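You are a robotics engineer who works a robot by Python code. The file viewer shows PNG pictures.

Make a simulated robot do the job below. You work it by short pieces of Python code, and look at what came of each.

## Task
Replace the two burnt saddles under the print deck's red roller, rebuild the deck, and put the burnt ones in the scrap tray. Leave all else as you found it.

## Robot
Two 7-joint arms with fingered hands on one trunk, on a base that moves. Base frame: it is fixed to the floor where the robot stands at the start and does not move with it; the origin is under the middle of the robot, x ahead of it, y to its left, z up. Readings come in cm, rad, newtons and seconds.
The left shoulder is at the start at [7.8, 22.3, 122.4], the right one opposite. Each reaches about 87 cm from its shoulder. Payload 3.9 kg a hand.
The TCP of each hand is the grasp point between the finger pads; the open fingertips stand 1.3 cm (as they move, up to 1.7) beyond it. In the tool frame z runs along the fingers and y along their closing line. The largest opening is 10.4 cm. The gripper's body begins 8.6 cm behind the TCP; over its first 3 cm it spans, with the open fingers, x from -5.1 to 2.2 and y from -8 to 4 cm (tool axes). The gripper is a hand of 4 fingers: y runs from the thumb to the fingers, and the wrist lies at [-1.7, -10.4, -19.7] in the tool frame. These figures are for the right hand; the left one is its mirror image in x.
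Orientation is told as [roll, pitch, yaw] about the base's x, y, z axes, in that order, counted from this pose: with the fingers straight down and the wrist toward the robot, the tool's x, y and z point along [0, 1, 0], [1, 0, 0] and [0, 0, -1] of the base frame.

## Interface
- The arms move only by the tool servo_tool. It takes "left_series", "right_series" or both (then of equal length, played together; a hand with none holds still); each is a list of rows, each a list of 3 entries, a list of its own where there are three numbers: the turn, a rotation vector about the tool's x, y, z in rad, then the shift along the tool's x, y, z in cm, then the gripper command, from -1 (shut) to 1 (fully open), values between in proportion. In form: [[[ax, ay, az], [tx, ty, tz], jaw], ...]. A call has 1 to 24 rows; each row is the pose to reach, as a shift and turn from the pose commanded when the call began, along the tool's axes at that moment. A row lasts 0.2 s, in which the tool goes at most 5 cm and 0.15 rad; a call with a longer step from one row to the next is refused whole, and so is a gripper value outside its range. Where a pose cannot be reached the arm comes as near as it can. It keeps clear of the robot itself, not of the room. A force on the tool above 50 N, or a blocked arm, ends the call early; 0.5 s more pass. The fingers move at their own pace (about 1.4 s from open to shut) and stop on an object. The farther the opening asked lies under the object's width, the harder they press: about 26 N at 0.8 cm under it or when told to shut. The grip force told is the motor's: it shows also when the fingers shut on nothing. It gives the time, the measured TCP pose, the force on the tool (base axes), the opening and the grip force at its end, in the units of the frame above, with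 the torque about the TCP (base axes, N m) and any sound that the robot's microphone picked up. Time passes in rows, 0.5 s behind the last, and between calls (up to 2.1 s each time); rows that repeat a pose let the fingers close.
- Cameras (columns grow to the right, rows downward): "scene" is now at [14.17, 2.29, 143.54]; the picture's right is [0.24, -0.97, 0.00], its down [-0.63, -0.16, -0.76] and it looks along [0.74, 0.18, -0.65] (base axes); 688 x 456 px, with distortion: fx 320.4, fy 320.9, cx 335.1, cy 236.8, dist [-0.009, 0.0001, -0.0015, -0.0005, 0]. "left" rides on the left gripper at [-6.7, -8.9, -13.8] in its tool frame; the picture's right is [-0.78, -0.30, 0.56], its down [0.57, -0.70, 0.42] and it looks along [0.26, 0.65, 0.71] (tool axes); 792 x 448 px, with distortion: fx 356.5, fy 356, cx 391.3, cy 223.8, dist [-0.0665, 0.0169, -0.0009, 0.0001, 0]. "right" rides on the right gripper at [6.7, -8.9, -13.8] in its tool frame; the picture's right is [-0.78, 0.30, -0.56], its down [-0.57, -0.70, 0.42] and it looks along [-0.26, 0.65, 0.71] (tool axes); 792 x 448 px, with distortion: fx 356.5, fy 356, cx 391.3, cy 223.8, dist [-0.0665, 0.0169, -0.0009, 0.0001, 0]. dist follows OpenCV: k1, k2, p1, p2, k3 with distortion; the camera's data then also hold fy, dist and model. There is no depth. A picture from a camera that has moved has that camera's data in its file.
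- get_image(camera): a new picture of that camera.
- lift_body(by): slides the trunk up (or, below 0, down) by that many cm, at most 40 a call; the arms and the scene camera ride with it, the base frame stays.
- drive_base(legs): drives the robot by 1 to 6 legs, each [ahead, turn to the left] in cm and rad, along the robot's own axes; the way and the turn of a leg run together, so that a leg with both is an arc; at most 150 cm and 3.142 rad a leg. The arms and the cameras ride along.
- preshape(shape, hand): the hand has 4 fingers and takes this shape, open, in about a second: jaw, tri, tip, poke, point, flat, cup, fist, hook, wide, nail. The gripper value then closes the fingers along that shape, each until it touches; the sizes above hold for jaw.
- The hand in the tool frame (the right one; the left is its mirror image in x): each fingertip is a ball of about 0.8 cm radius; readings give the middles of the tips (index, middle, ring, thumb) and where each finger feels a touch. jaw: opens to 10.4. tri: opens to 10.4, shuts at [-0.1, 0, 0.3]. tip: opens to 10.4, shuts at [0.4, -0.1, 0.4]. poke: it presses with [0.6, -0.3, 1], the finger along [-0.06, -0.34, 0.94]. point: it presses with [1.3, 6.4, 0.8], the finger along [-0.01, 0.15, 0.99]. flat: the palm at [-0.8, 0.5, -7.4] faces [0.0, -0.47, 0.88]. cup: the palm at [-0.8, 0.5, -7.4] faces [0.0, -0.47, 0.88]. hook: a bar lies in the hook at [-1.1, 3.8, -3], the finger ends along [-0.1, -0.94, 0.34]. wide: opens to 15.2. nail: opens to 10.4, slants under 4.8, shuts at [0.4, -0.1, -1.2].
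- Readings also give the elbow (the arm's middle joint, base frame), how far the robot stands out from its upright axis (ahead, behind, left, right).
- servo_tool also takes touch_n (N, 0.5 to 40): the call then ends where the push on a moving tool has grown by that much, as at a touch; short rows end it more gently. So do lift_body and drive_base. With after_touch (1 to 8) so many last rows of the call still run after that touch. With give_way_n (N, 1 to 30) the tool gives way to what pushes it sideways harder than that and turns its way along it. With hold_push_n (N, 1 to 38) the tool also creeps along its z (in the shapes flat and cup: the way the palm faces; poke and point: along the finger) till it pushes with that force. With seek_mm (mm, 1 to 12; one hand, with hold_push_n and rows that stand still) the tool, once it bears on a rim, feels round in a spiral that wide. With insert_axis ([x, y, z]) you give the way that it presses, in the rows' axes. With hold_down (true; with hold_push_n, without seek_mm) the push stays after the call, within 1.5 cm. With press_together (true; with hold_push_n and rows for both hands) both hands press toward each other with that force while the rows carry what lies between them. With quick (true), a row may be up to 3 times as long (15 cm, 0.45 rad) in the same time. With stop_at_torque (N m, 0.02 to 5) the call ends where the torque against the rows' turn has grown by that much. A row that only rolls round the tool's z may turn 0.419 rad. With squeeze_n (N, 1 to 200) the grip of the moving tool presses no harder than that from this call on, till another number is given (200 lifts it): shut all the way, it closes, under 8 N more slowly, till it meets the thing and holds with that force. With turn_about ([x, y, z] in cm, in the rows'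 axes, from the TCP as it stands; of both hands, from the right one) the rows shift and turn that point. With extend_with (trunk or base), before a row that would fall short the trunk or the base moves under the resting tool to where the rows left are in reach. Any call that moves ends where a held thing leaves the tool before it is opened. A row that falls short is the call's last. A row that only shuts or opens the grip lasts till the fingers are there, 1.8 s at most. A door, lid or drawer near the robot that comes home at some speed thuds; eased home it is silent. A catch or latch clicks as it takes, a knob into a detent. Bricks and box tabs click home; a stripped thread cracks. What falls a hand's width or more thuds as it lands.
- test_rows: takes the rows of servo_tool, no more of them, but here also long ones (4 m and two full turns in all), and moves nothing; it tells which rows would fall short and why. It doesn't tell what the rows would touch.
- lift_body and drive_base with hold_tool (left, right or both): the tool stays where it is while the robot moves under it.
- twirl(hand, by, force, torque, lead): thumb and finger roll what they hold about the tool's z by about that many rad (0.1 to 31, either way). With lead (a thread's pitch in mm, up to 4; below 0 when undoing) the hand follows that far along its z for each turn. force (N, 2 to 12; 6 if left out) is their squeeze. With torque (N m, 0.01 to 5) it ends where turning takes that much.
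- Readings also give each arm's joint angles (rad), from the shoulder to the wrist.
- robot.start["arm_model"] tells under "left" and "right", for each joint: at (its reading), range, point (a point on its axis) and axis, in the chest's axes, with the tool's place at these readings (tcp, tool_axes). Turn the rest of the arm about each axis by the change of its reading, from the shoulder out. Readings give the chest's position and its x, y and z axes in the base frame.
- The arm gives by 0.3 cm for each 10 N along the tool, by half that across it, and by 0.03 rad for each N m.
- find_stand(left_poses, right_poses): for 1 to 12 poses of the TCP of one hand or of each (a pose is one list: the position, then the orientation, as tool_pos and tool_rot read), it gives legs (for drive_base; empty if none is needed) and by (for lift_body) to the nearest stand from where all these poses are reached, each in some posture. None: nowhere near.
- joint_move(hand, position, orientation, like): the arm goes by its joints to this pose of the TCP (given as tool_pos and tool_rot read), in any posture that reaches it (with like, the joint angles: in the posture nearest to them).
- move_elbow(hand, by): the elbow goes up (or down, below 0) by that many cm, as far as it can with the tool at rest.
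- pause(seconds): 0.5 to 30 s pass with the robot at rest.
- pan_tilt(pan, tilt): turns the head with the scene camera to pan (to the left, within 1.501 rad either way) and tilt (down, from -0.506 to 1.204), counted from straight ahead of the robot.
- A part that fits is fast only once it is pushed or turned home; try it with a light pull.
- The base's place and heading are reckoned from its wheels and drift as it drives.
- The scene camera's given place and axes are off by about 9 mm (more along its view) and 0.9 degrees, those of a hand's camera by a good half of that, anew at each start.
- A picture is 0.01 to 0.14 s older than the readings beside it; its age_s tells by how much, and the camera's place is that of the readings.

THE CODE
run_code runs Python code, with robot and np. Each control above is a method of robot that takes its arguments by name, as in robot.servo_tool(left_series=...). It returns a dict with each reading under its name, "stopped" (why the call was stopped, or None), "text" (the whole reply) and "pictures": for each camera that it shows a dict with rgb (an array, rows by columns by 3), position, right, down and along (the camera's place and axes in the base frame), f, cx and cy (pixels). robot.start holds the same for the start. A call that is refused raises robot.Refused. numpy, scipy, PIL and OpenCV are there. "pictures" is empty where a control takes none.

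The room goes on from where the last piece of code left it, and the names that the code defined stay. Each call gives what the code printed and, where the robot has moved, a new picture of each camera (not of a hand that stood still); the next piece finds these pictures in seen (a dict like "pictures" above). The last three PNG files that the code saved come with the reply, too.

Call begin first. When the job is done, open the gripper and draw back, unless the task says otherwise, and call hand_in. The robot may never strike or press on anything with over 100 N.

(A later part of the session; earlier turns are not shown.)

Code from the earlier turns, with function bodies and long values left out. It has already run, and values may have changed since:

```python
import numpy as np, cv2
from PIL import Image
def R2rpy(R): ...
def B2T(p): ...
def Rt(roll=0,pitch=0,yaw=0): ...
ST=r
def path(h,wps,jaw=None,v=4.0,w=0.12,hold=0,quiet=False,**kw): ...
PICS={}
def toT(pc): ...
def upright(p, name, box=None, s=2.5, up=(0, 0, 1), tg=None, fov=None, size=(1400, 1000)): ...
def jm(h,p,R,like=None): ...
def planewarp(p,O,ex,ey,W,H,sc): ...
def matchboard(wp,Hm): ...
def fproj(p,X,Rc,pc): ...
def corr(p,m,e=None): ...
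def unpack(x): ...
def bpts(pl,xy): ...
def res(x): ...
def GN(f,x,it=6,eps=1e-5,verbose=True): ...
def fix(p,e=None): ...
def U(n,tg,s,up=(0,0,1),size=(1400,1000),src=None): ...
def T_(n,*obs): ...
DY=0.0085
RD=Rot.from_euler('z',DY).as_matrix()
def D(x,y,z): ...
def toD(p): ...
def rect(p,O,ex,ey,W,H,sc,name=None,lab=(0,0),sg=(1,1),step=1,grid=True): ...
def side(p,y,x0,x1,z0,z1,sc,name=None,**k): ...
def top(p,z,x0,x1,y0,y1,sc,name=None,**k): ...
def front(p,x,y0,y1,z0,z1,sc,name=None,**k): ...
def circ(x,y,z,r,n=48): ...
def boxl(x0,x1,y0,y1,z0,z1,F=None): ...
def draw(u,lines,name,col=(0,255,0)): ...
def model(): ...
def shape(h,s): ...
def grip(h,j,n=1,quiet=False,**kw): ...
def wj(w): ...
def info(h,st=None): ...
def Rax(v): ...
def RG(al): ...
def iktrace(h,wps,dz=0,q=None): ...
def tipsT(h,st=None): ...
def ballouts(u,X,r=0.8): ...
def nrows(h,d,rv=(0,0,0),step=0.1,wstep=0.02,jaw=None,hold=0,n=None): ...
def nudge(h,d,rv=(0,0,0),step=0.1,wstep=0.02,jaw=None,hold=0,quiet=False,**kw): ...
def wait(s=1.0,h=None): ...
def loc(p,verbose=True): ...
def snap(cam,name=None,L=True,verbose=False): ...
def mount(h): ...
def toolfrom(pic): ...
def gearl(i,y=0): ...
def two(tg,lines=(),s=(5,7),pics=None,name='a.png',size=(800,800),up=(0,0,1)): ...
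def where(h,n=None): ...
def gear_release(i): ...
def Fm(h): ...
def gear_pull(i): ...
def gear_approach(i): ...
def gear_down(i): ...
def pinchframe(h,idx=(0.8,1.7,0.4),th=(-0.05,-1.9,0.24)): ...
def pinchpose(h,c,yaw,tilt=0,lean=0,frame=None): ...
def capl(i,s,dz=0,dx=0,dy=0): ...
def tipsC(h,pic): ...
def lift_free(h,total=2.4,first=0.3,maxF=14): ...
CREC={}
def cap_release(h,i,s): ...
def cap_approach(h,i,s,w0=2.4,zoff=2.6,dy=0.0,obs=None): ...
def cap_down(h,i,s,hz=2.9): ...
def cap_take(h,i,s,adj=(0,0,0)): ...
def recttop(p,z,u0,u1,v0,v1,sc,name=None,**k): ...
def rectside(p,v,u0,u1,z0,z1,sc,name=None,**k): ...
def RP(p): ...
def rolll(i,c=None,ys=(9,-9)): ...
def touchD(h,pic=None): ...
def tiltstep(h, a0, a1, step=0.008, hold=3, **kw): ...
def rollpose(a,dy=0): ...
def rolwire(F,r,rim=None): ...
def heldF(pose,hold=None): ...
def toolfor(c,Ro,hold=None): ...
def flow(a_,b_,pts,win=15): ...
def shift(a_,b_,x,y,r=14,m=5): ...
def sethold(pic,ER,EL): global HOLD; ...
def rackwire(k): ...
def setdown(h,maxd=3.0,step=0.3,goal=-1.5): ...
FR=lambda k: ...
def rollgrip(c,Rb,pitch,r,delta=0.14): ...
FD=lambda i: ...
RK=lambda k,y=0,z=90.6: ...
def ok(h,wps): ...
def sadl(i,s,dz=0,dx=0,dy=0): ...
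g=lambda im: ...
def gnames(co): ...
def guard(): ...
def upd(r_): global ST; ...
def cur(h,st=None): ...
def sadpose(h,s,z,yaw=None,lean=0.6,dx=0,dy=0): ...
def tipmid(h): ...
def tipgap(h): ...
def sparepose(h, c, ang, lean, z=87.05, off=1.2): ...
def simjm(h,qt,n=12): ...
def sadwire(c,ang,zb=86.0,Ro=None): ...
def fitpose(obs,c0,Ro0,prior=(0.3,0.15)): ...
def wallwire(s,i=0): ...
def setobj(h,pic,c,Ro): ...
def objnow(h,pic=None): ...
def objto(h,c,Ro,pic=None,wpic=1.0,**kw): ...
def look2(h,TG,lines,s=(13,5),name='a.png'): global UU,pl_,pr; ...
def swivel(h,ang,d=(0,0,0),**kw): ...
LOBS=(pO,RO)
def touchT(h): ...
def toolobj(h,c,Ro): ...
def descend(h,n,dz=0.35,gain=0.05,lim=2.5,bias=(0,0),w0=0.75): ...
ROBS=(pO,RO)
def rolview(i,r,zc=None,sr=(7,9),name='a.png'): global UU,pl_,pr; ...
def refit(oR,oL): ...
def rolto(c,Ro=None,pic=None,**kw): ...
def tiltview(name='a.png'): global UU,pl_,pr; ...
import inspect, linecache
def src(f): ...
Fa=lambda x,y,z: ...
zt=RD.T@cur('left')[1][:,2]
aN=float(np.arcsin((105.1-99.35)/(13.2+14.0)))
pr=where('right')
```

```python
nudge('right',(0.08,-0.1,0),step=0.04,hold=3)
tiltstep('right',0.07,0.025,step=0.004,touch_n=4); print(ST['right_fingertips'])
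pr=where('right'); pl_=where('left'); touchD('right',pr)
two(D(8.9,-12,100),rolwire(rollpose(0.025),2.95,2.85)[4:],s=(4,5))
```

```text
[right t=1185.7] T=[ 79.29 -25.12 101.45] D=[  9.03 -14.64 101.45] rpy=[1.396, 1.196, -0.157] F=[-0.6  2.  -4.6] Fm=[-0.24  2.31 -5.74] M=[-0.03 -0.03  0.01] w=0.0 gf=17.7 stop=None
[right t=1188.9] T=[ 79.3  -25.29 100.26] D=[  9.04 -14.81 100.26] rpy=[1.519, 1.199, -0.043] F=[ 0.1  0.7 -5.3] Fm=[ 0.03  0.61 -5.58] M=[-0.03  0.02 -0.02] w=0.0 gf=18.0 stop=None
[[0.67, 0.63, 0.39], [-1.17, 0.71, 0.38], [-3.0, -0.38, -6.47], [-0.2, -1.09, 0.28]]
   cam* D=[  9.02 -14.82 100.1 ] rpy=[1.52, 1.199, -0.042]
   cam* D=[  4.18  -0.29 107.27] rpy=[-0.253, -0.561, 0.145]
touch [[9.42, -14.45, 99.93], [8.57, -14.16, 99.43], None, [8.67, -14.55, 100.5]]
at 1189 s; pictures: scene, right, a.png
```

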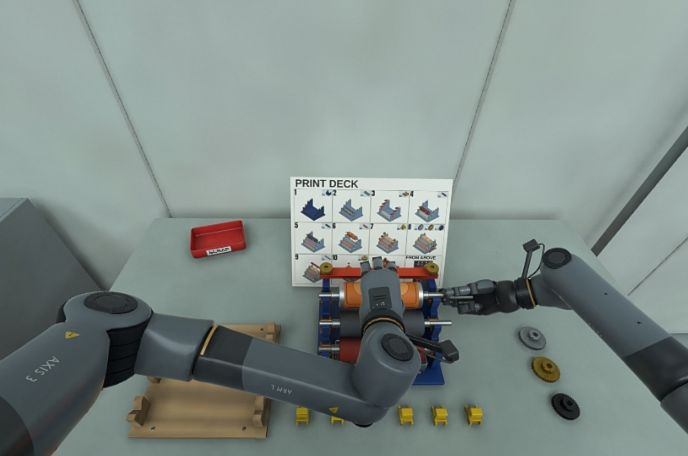

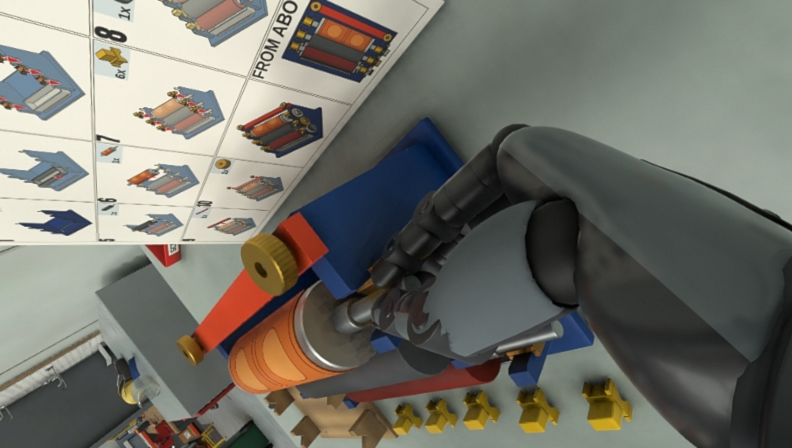

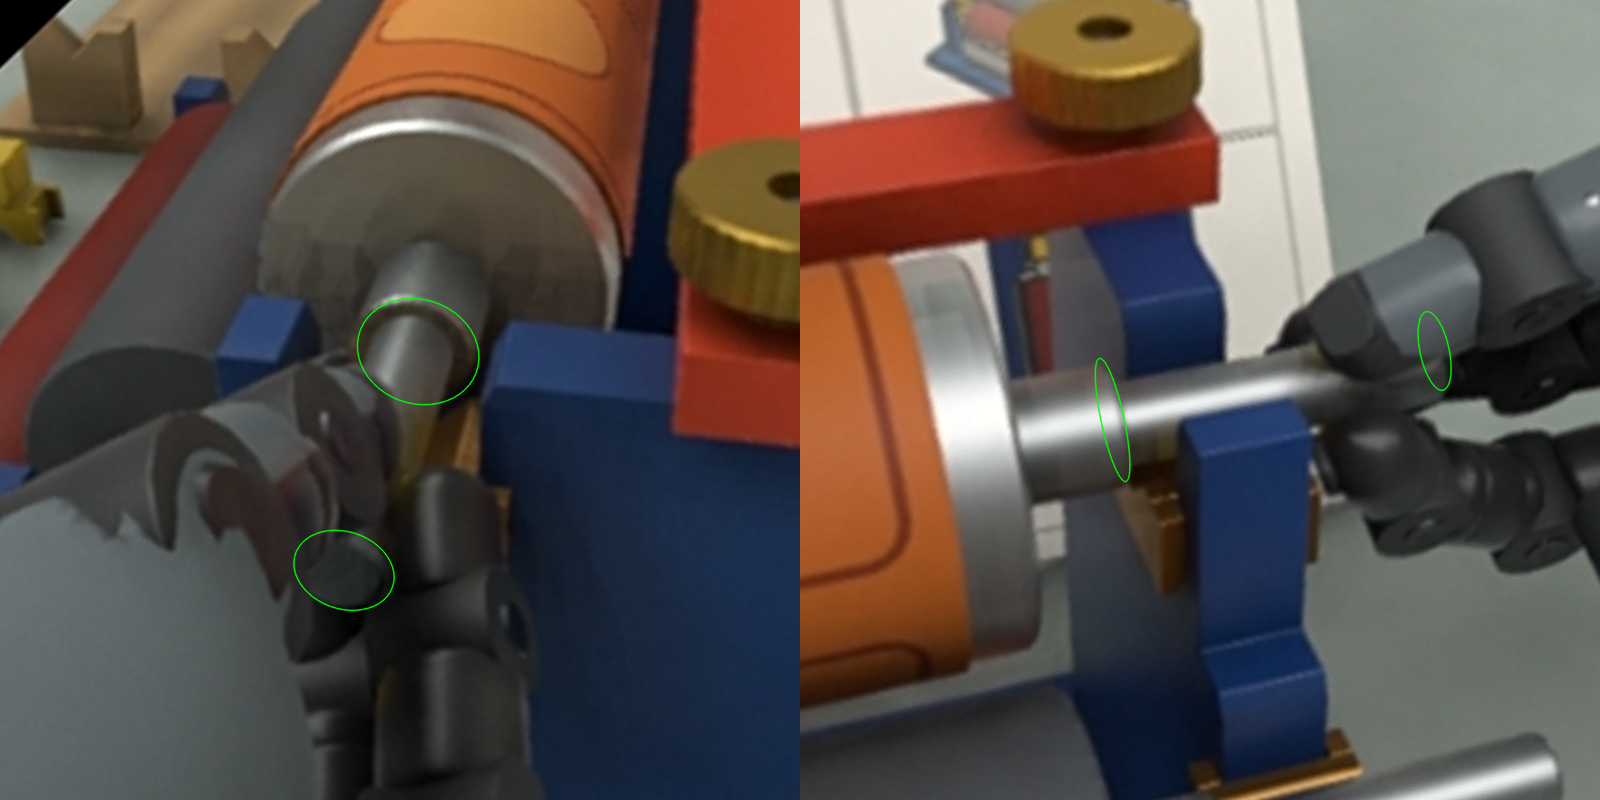

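```python
nudge('right',(-0.05,-0.03,-0.3),step=0.06,hold=3)
for k in range(7):
    f=Fm('right')
    if f[2]>-1.2: break
    nudge('right',(0,0,-0.12),step=0.05,hold=3)
pr=where('right'); pl_=where('left'); touchD('right',pr)
two(D(8.9,-12,99.6),rolwire(rollpose(0.0),2.95,2.85)[4:],s=(4,5))
```

```text
[right t=1190.8] T=[ 79.33 -25.36  99.8 ] D=[  9.07 -14.88  99.8 ] rpy=[1.519, 1.199, -0.041] F=[-0.6  0.3 -6. ] Fm=[ 0.25  0.06 -5.57] M=[-0.04 -0.01 -0.01] w=0.0 gf=18.3 stop=None
[right t=1192.1] T=[ 79.31 -25.33  99.79] D=[  9.05 -14.85  99.79] rpy=[1.521, 1.2, -0.04] F=[-0.  -0.8 -5.9] Fm=[-0.08 -0.7  -5.76] M=[-0.01 -0.04  0.02] w=0.0 gf=18.1 stop=None
[right t=1193.4] T=[ 79.26 -25.35  99.73] D=[  9.   -14.87  99.73] rpy=[1.524, 1.199, -0.038] F=[ 1.1 -0.2 -5.5] Fm=[ 0.78  0.14 -5.08] M=[-0.04  0.01  0.01] w=0.0 gf=18.0 stop=None
[right t=1194.7] T=[ 79.3  -25.36  99.55] D=[  9.04 -14.88  99.55] rpy=[1.526, 1.196, -0.038] F=[ 2.5  1.2 -1.9] Fm=[ 1.77  0.16 -1.8 ] M=[ 0.    0.01 -0.02] w=0.0 gf=18.2 stop=None
[right t=1196.0] T=[ 79.3  -25.35  99.52] D=[  9.05 -14.87  99.52] rpy=[1.526, 1.196, -0.038] F=[ 3.7 -1.1 -0.2] Fm=[ 3.14  0.42 -0.04] M=[-0.02 -0.02  0.  ] w=0.0 gf=17.5 stop=None
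   cam* D=[  9.03 -14.95  99.45] rpy=[1.526, 1.197, -0.038]
   cam* D=[  4.18  -0.27 107.27] rpy=[-0.253, -0.561, 0.145]
touch [[9.38, -14.48, 99.26], [8.43, -14.44, 98.78], None, [8.68, -14.63, 99.9]]
at 1196 s; pictures: scene, right, a.png
```

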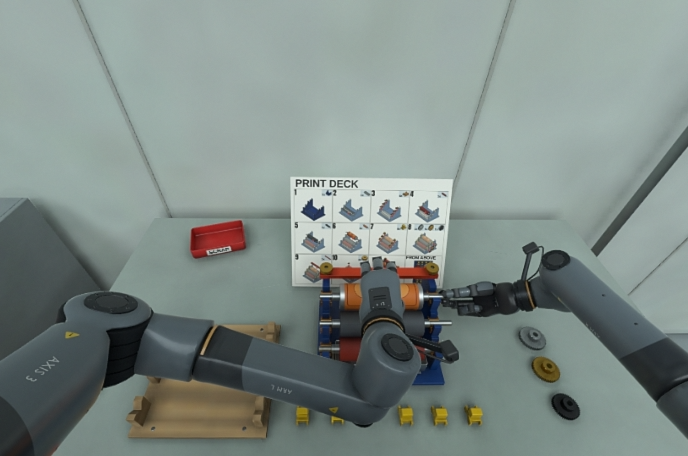

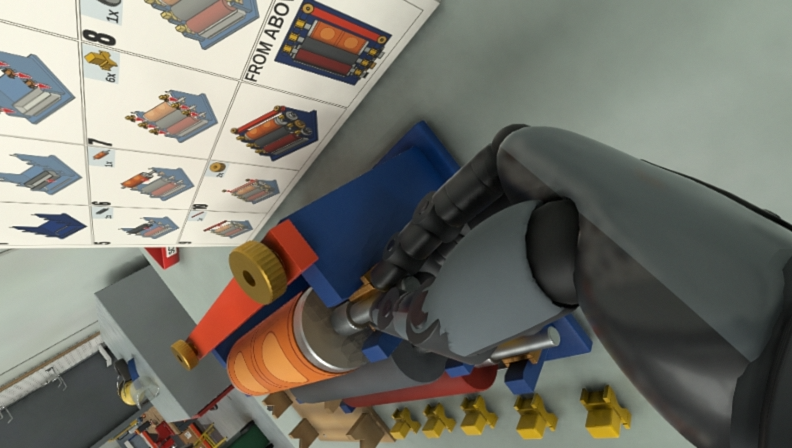

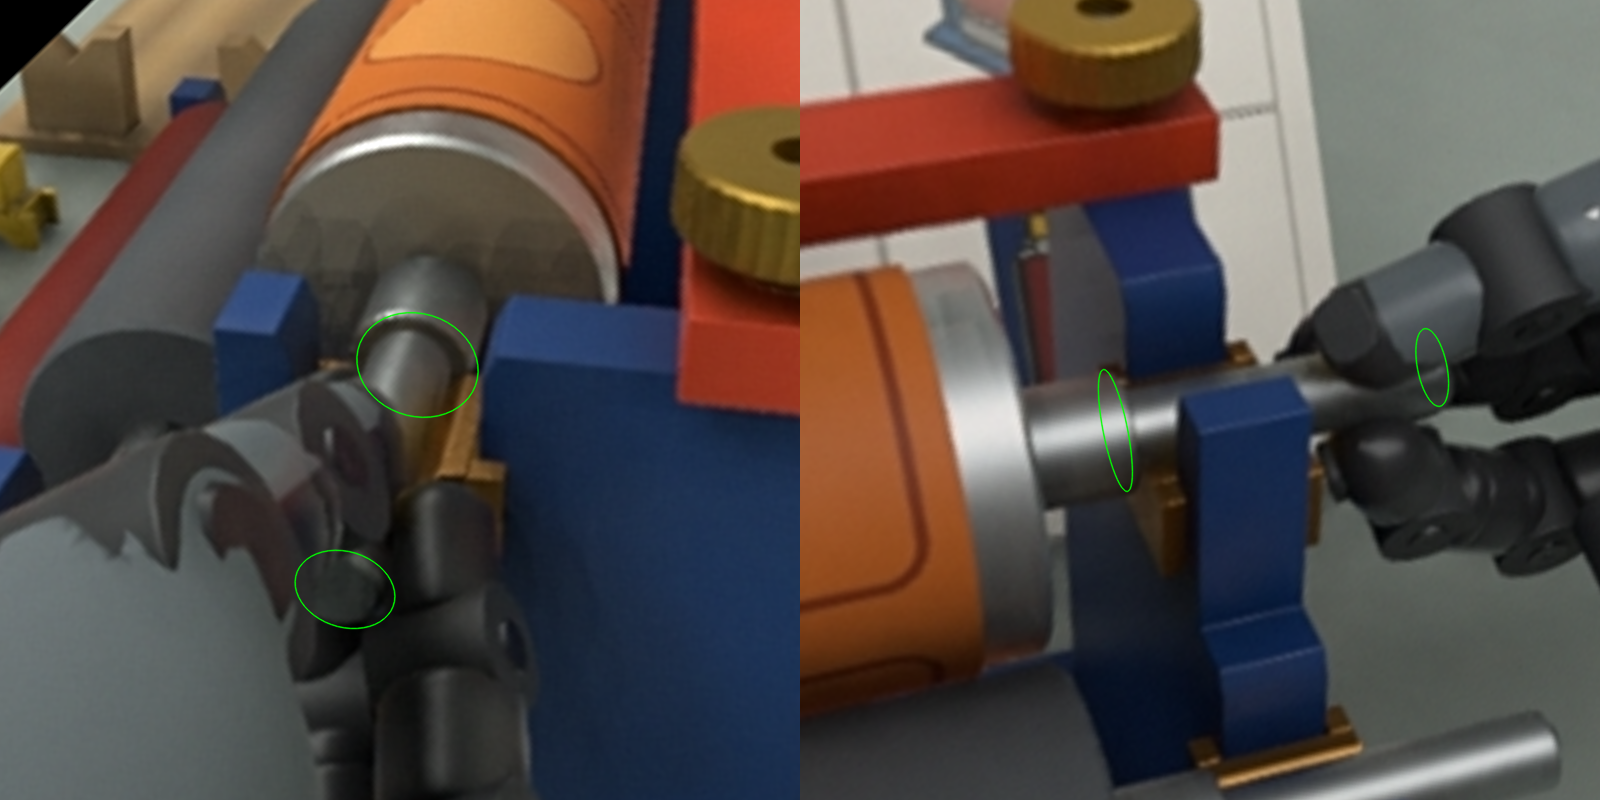

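```python
nudge('right',(0.1,0,-0.06),step=0.04,hold=3)
grip('right',wj(2.4),n=3)
nudge('right',(0,-4.5,0.1),step=0.45,touch_n=3,hold=2)
pr=where('right','o_back'); pl_=snap('left')
two(D(8.9,-13,99.6),rolwire(rollpose(0.0),2.95,2.85)[4:],s=(5,5))
print([k for k in PICS])
```

```text
[right t=1197.3] T=[ 79.31 -25.36  99.51] D=[  9.06 -14.87  99.51] rpy=[1.526, 1.196, -0.038] F=[2.1 0.4 0.2] Fm=[2.97 0.33 0.58] M=[-0.02  0.01 -0.01] w=0.0 gf=17.9 stop=None
[right t=1200.5] T=[ 79.26 -25.38  99.58] D=[  9.01 -14.9   99.58] rpy=[1.525, 1.199, -0.038] F=[ 0.9  0.  -0.1] Fm=[ 0.19  0.08 -0.54] M=[-0.02 -0.01 -0.02] w=2.51 gf=0.1 stop=None
   tips [[0.89, 1.97, 0.41], [-1.1, 1.98, 0.45], [-3.04, -0.66, -5.38], [-0.02, -2.11, 0.32]]
[right t=1203.2] T=[ 79.47 -30.03  99.3 ] D=[  9.17 -19.55  99.3 ] rpy=[1.525, 1.199, -0.038] F=[ 0.7  0.2 -0.7] Fm=[-0.41  0.22  0.12] M=[-0.04  0.01 -0.04] w=2.51 gf=0.1 stop=None
   cam* D=[  9.15 -19.55  99.2 ] rpy=[1.525, 1.198, -0.038]
['s0', 'r0', 'l0', 'r1', 'r2', 'r3', 'r4', 'r5', 'r6', 'r7', 'r8', 'r9', 'l1', 'l2', 'l3', 'l4', 'l5', 'l6', 'l7', 'l8', 'l9', 'tip3.2', 'tip1.8', 'jaw7.5', 'jaw5.6', 'tri3.4', 'trir3.4', 'tri2.1', 'trir2.1', 'g3a', 'g3_on', 'g3_off', 'g3_offL', 'g2_down', 'g2_lies', 'g1_off', 'g1_offL', 'g1_down', 'g1_lies', 'g0_off', 'g0_offL', 'g0_down', 'g0_lies', 'c2-1_down', 'c2-1_lies', 'c1-1_down', 'c1-1_lies', 'c0-1_down', 'c0-1_lies', 'c21_down', 'c21_lies', 'c11_down', 'c11_lies', 'c01_down', 'c01_lies', 'r11', 'o_grip', 'o_lift', 'o_tiltR', 'o_held', 'o_air', 'o_air2', 'o_rack', 'o_rack2', 'o_lies', 'y_grip', 'y_air', 'y_air2', 'y_air3', 'l12', 'r12', 'd_grip', 'd_air', 'd_lies', 'l13', 'r13', 's9', 'r14', 's10', 'r15', 'l14', 'b1_down', 'b1_lies', 'b-1_down', 'b-1_lies', 's11', 'l15', 'l16', 'l17', 'l18', 'r18', 'r19',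 'r20', 'r21', 'l22', 'r22', 'd_above', 'd_pre', 'd_grip2', 'd_air2', 'l23', 'r23', 'y_above', 'y_grip2', 'y_air4', 'l24', 'r24', 'o_above', 'o_grip2', 'o_air4', 'o_back']
at 1203 s; pictures: scene, right, a.png
```

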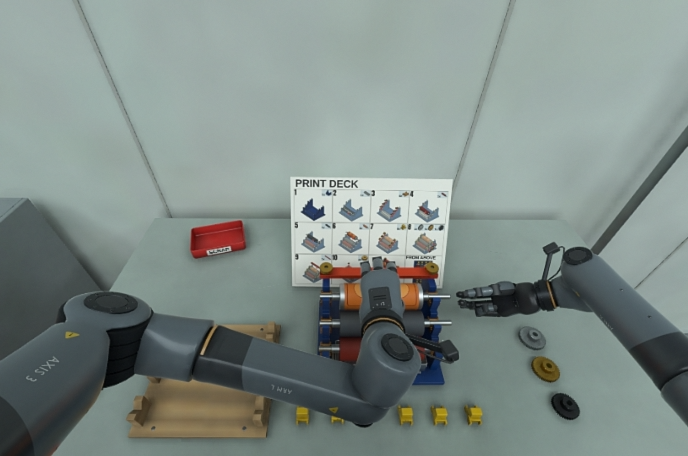

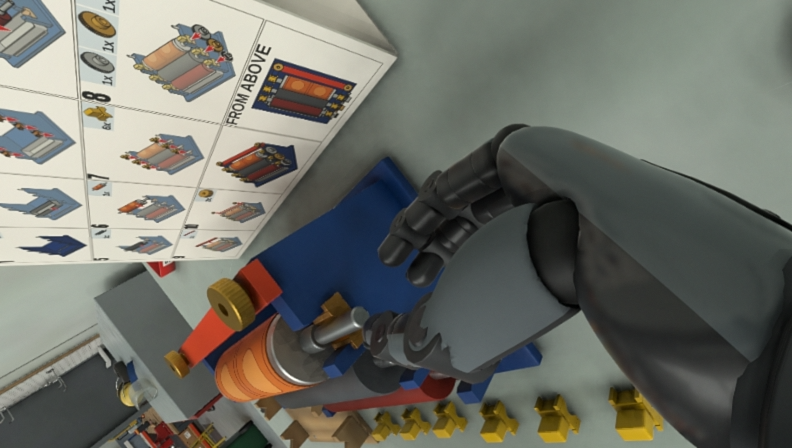

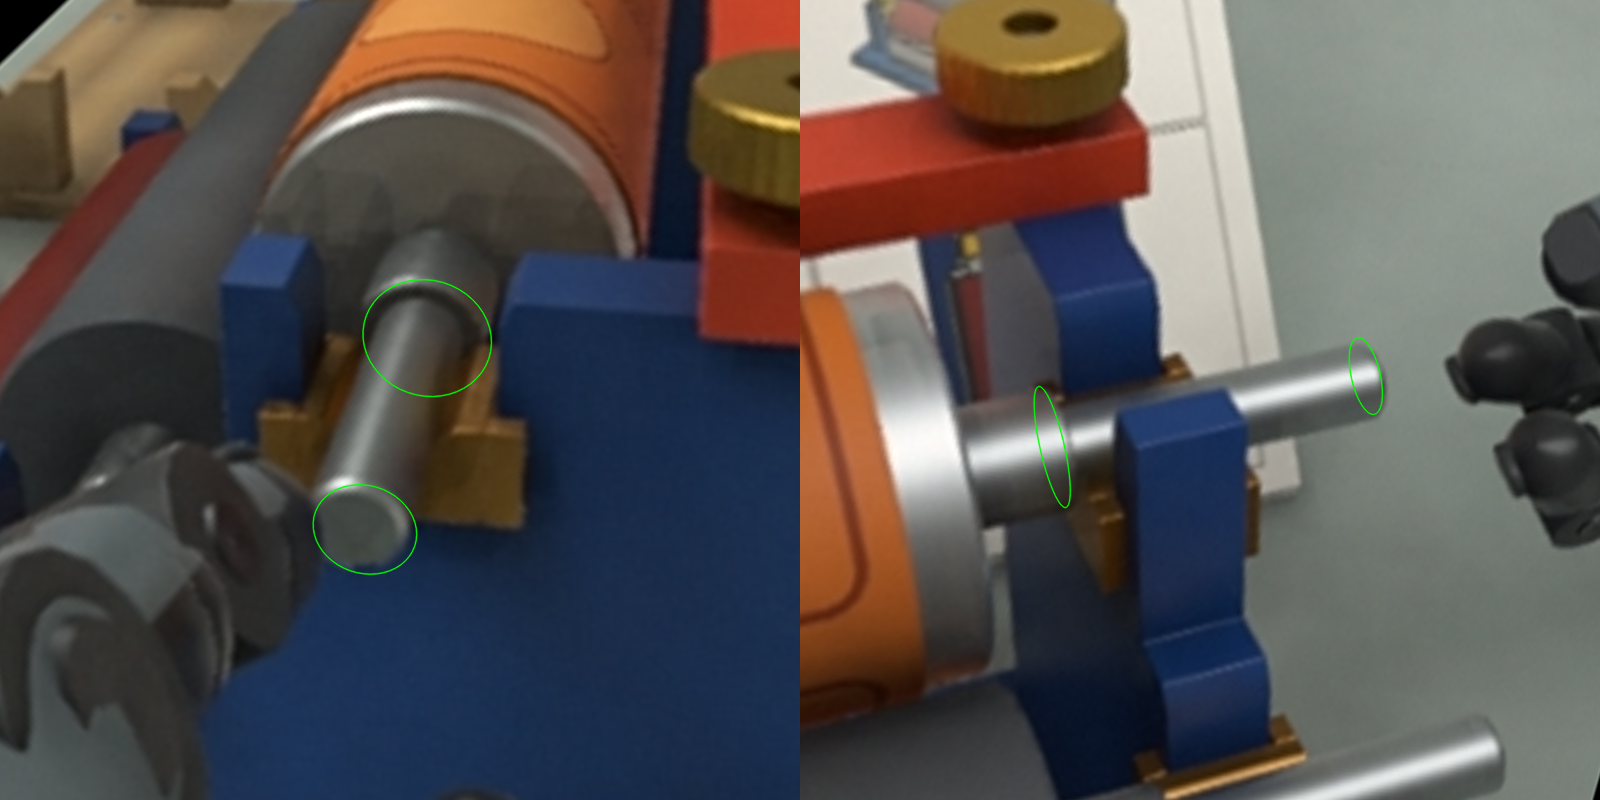

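```python
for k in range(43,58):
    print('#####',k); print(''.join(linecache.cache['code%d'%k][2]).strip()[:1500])
for k,v in CREC.items(): print(k,v[0],R2rpy(v[1]).round(3),[ (PICS[f'c{k[0]}{k[1]}_down']['st'][h+'_joint angles']) for h in (['left'] if k[1]<0 else ['right'])],PICS[f'c{k[0]}{k[1]}_down']['st']['chest position'][2])
print(DY,ROBS,LOBS)
```

```text
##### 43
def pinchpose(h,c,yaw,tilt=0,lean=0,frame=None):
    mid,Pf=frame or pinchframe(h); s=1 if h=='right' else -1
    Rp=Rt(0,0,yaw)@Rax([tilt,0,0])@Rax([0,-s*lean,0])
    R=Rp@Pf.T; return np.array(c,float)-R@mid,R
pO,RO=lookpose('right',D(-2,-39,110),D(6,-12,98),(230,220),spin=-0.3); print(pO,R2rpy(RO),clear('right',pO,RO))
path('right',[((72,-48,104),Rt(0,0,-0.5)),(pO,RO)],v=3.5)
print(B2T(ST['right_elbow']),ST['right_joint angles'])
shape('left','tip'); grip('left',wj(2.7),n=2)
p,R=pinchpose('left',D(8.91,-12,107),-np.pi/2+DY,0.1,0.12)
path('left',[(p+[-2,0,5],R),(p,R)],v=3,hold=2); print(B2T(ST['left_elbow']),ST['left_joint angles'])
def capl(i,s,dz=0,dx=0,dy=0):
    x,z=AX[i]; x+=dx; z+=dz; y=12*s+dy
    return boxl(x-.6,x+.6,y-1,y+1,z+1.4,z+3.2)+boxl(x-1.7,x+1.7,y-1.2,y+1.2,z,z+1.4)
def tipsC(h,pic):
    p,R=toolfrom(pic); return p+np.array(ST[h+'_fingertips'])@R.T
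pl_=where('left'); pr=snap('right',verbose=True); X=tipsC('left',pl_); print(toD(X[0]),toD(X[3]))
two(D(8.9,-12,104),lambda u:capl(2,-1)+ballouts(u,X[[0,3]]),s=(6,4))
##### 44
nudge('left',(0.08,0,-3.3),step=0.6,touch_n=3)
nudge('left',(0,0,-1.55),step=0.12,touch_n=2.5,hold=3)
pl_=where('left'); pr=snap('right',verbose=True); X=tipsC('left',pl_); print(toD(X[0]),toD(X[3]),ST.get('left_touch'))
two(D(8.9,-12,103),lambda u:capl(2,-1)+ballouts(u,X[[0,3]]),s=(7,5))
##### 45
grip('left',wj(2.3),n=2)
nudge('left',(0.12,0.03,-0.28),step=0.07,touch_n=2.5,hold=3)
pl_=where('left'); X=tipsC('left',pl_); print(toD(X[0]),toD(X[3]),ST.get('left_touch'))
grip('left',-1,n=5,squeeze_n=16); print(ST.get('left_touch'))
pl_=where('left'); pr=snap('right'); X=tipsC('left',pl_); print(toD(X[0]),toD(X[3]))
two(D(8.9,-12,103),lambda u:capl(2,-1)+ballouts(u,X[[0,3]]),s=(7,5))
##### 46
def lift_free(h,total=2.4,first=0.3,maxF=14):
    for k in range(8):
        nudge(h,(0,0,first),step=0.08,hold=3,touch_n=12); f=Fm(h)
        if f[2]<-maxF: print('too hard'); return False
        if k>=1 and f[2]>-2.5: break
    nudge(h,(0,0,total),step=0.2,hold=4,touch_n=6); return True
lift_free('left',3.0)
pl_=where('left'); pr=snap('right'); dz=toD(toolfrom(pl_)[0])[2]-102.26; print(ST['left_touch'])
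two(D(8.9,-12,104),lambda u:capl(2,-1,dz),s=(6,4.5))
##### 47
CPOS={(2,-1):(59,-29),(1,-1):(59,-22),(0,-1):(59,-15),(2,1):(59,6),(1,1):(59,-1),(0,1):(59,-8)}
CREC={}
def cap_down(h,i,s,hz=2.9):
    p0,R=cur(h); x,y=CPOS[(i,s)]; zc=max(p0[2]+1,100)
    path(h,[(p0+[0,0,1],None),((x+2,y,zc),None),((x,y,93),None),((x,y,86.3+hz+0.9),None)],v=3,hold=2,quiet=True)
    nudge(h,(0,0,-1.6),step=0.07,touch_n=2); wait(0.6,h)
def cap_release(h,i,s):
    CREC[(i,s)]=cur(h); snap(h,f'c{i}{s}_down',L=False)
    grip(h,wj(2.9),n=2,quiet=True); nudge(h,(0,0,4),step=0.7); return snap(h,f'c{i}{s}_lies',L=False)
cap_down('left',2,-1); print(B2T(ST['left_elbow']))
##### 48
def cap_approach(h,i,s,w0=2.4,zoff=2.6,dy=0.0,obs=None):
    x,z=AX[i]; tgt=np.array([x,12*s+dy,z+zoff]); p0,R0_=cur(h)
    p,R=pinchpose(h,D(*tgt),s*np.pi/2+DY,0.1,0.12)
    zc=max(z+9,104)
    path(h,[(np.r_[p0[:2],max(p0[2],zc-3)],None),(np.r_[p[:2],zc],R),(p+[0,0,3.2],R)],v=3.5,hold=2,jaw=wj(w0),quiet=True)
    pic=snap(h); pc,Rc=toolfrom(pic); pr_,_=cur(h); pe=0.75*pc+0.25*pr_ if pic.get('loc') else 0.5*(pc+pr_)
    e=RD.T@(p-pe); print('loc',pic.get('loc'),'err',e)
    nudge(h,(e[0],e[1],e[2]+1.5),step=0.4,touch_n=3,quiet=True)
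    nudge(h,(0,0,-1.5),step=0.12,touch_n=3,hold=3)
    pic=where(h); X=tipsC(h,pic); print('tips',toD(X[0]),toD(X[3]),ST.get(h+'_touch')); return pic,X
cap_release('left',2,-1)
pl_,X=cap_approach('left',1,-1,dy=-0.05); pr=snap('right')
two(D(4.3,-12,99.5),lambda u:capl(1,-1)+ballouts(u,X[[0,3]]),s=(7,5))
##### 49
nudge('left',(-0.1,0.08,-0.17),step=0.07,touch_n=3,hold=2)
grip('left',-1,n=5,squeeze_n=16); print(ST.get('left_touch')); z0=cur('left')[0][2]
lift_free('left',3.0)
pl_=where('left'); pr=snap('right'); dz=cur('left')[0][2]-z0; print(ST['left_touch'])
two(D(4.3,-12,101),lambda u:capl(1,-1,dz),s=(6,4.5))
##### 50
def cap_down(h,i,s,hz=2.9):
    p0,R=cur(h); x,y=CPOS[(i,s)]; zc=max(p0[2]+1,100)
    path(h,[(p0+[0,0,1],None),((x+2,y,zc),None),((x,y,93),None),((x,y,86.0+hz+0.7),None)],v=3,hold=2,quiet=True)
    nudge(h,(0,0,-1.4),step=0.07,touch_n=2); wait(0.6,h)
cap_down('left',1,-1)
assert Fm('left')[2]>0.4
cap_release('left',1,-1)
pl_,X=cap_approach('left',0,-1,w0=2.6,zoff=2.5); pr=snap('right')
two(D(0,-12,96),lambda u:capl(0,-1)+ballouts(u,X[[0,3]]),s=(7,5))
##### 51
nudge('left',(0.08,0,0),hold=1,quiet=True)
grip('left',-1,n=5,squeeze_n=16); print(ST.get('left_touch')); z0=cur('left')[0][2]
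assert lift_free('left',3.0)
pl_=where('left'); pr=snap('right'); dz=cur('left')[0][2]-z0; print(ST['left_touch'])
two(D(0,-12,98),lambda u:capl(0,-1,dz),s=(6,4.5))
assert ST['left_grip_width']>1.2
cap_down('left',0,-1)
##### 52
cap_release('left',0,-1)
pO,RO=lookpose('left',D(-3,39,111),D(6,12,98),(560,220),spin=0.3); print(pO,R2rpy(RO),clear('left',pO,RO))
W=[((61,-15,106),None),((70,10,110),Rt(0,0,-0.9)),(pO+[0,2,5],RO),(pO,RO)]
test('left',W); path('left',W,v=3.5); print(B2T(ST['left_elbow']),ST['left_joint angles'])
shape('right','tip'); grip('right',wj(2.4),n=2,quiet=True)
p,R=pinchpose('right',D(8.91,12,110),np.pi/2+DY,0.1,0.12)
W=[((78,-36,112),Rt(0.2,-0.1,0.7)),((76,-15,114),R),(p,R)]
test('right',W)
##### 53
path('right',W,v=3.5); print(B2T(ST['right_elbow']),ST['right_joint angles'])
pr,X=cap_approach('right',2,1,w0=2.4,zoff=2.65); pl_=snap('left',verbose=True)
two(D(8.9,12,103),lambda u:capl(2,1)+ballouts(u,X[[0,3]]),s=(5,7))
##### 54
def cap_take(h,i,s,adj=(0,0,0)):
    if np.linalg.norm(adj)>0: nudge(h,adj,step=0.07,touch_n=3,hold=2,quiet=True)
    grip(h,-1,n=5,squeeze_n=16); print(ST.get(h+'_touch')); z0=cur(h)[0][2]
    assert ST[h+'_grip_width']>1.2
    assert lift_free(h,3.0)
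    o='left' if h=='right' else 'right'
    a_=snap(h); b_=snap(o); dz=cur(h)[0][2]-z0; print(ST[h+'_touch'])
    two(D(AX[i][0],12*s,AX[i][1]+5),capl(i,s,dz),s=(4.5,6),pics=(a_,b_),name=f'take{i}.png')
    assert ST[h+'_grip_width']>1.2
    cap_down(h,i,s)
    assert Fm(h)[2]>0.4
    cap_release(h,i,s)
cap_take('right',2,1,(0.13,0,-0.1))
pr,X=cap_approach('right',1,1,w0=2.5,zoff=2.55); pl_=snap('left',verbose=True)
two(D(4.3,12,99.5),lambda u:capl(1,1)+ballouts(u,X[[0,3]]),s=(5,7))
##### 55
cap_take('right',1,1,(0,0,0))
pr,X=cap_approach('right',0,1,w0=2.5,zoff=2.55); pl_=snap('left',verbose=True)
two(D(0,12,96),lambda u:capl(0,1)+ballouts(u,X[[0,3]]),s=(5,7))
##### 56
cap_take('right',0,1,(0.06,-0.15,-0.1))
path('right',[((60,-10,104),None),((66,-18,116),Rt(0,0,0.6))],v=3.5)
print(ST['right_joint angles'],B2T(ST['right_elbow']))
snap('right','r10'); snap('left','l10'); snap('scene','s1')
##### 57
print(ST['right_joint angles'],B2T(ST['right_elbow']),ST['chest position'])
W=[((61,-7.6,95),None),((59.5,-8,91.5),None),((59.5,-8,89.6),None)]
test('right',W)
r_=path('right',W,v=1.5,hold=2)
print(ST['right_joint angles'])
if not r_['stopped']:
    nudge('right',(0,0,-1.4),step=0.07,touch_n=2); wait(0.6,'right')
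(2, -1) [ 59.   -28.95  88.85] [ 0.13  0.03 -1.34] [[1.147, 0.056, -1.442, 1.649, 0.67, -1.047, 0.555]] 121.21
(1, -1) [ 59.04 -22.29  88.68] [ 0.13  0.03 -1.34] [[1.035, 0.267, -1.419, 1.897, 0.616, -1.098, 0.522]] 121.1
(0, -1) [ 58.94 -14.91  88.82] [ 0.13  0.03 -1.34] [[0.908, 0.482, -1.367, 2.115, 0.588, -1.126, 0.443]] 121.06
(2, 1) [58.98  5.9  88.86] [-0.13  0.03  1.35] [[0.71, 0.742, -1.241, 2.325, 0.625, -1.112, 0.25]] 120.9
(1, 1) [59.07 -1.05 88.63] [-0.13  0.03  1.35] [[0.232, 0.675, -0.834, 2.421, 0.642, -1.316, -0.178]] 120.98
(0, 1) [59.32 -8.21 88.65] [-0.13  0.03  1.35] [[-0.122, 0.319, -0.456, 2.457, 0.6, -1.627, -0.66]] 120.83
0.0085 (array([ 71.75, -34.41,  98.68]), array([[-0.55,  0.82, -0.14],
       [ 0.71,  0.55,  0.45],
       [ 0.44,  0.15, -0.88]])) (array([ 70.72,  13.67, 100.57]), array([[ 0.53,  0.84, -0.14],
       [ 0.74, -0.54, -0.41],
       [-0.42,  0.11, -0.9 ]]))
at 1203 s; pictures: none, as the robot has not moved
```

```python
p0_,Rc_=cur('left')
path('left',[(p0_+[-2,2,5],None)],v=2.5,hold=1)
shape('left','tip'); grip('left',wj(2.5),n=2,quiet=True)
pL2=LOBS[0]+RD@np.array([6,1,6])
W=[(D(2,12,113),RD@Rt(-0.1,-0.3,0)),(pL2+[0,1,4],LOBS[1]),(pL2,LOBS[1])]
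assert ok('left',W)
path('left',W,v=2.5,w=0.08,hold=2); print(ST['left_joint angles'],B2T(ST['left_elbow']))
pl_=where('left','l25')
u=upright(pl_,None,tg=D(6,12,98),s=4,size=(1200,900)); draw(u,rolwire(FD(2),2.95,2.85)[4:]+rolwire(FD(1),2.7)[4:],'a.png');
```

```text
[left t=1205.2] T=[ 72.42  -8.92 112.26] D=[  2.31   1.62 112.26] rpy=[-0.253, -0.561, 0.144] F=[-0.4 -0.5 -0.2] M=[-0.02 -0.   -0.01] w=6.47 gf=0.0 stop=None
left tip [[-1.21, 5.77, 0.34], [1.1, -0.26, -4.21], [3.02, -0.72, -4.88], [-0.03, -6.0, 0.13]] 9.91
[left t=1212.2] T=[ 76.63  14.55 106.44] D=[  6.71  25.05 106.44] rpy=[-0.433, -0.114, -0.569] F=[ 0.4 -0.   0.9] Fm=[-0.04 -0.01 -0.26] M=[-0.   -0.05  0.02] w=2.44 gf=0.0 stop=None
[1.318, 1.374, -1.689, 1.983, 2.0, -0.244, 0.01] [ 46.75  46.04 141.3 ]
   cam* D=[  6.76  25.28 106.47] rpy=[-0.434, -0.112, -0.568]
at 1212 s; pictures: scene, left, a.png
```

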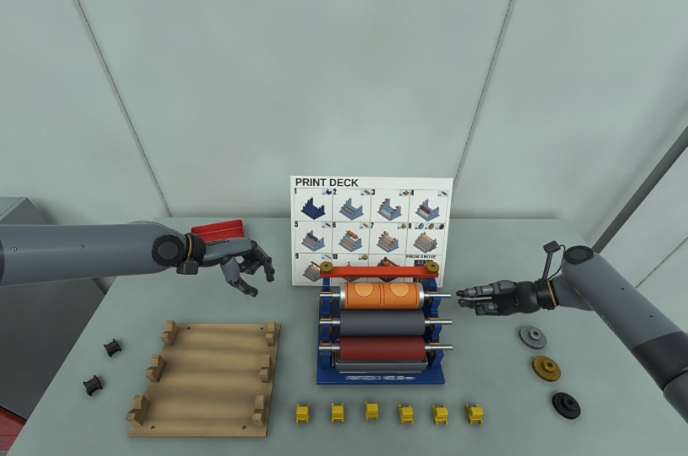

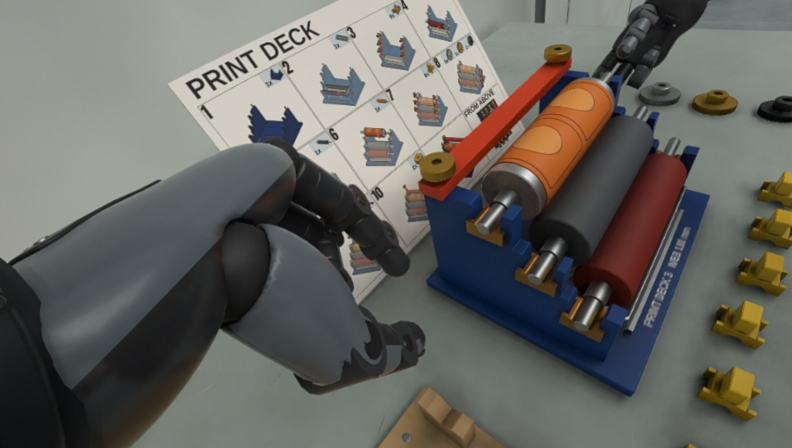

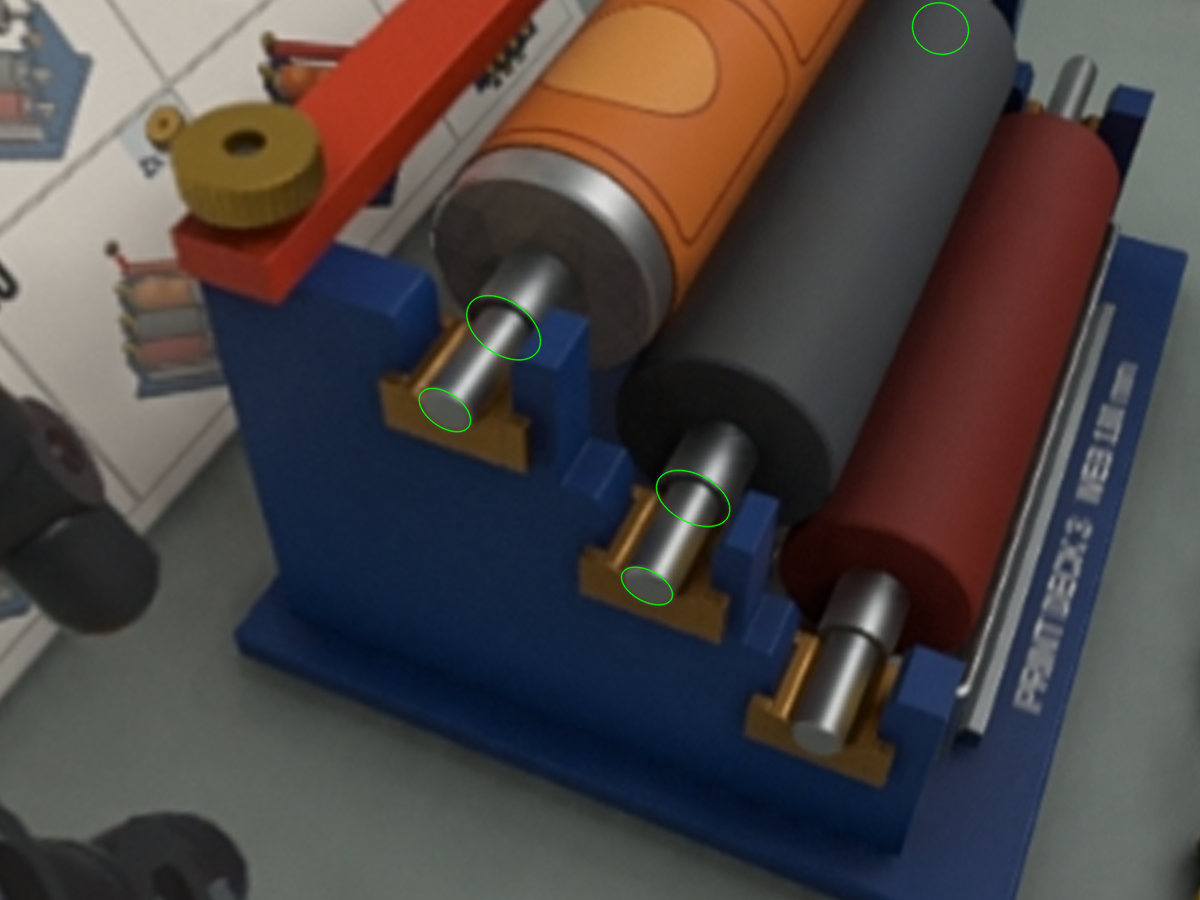

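```python
p0_,Rc_=cur('right')
W=[(p0_+[0,-4,1],None),(D(2,-27,108),RG(0.7))]
assert ok('right',W); path('right',W,v=2.5,w=0.08,quiet=True)
shape('right','tip'); grip('right',wj(2.8),n=2,quiet=True)
upd(robot.lift_body(by=-9,hold_tool='both')); info('left'); info('right'); print(ST['chest position'])
pC,RC=CREC[(0,1)]
W=[(np.array([66,-28,110.]),Rt(0,0,1.35)),(pC+[1,0,14],RC),(pC+[0,0,4],RC)]
print(ok('right',W+[(pC,RC)]))
pD,RDp=pinchpose('right',D(0,12,95.1),np.pi/2+DY,0.1,0.12)
print(ok('right',W+[(pC,RC),(pC+[1,0,12],RC),(pD+[-2,0,7],RDp),(pD,RDp)]), R2rpy(RDp))
print(ST['right_joint angles'],B2T(ST['right_elbow']))
```

```text
right tip [[1.2, 5.8, 0.33], [-1.13, -0.31, -4.26], [-3.04, -0.66, -5.38], [0.03, -5.93, 0.07]] 9.02
[left t=1220.0] T=[ 76.78  14.69 106.51] D=[  6.87  25.2  106.51] rpy=[-0.432, -0.114, -0.569] F=[ 0.3  0.7 -0.4] M=[0.05 0.02 0.02] w=2.44 gf=0.0 stop=None
[right t=1220.0] T=[ 72.14 -37.7  108.23] D=[  1.78 -27.16 108.23] rpy=[1.571, 0.703, 0.017] F=[ 0.7 -0.2 -0.5] M=[ 0.02 -0.01  0.03] w=2.9 gf=0.0 stop=None
[21.2, 6.05, 128.36]
True
True [-0.13  0.03  1.35]
[-0.12, 1.201, 0.176, 1.602, 2.32, -1.199, 0.833] [ 29.65 -49.4  118.28]
at 1220 s; pictures: scene, right
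```

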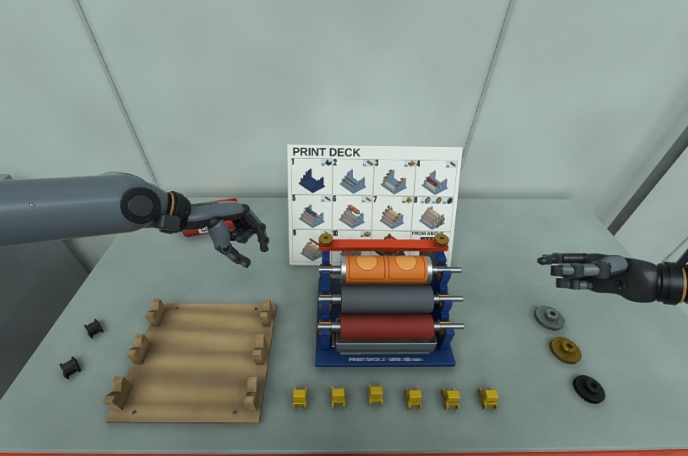

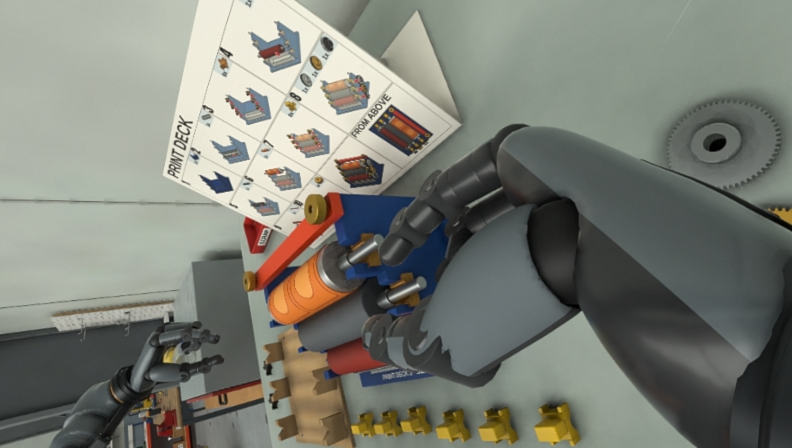

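```python
def capw(c,Ro):
    F_=lambda x,y,z: np.array(c,float)+Ro@np.array([x,y,z],float)
    L=[]
    for y in(-1.2,1.2):
        L.append(np.array([F_(x,y,z) for x,z in [(-1.7,0),(-1.7,1.4),(1.7,1.4),(1.7,0),(.87,0),(.25,.6),(-.25,.6),(-.87,0),(-1.7,0)]]))
    for z in(1.4,3.2): L.append(np.array([F_(x,y,z) for x,y in[(-.6,-1),(.6,-1),(.6,1),(-.6,1),(-.6,-1)]]))
    for x,y in[(-.6,-1),(.6,-1),(.6,1),(-.6,1)]: L.append(np.array([F_(x,y,1.4),F_(x,y,3.2)]))
    for s_ in(-1,1): L.append(np.array([F_(s_*1.7,-1.2,1.4),F_(s_*1.7,-.84,1.4),F_(s_*1.2,-.84,1.4),F_(s_*1.2,.84,1.4),F_(s_*1.7,.84,1.4),F_(s_*1.7,1.2,1.4)]))
    return L
path('right',W,v=3,w=0.1,hold=2,jaw=wj(2.9)); print(ST['right_joint angles'],B2T(ST['right_elbow']))
pr=where('right'); pl_=snap('left'); old=PICS['c01_lies']; print(cur('right',old['st'])[0],old['st']['right_fingertips'],ST['right_fingertips'])
Image.fromarray(np.vstack([old['rgb'],pr['rgb']])).save('a.png')
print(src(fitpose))
```

```text
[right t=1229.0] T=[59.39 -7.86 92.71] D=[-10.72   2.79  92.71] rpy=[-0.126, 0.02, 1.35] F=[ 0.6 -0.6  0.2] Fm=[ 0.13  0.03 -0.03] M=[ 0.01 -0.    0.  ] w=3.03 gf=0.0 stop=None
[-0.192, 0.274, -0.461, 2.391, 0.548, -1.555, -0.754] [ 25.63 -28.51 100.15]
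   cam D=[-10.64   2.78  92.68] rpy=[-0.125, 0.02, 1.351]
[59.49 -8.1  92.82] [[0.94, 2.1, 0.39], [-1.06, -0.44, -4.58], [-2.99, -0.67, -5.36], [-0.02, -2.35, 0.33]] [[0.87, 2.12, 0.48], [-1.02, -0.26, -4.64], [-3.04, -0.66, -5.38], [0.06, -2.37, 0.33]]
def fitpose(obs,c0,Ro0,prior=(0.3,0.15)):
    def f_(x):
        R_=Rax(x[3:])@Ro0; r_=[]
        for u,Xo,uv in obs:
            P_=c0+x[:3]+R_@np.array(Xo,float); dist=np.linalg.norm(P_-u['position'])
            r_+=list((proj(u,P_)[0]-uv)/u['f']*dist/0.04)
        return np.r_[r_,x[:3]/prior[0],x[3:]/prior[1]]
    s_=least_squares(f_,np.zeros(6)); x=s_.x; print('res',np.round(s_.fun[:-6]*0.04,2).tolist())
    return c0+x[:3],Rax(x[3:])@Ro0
at 1229 s; pictures: scene, right, a.png
```

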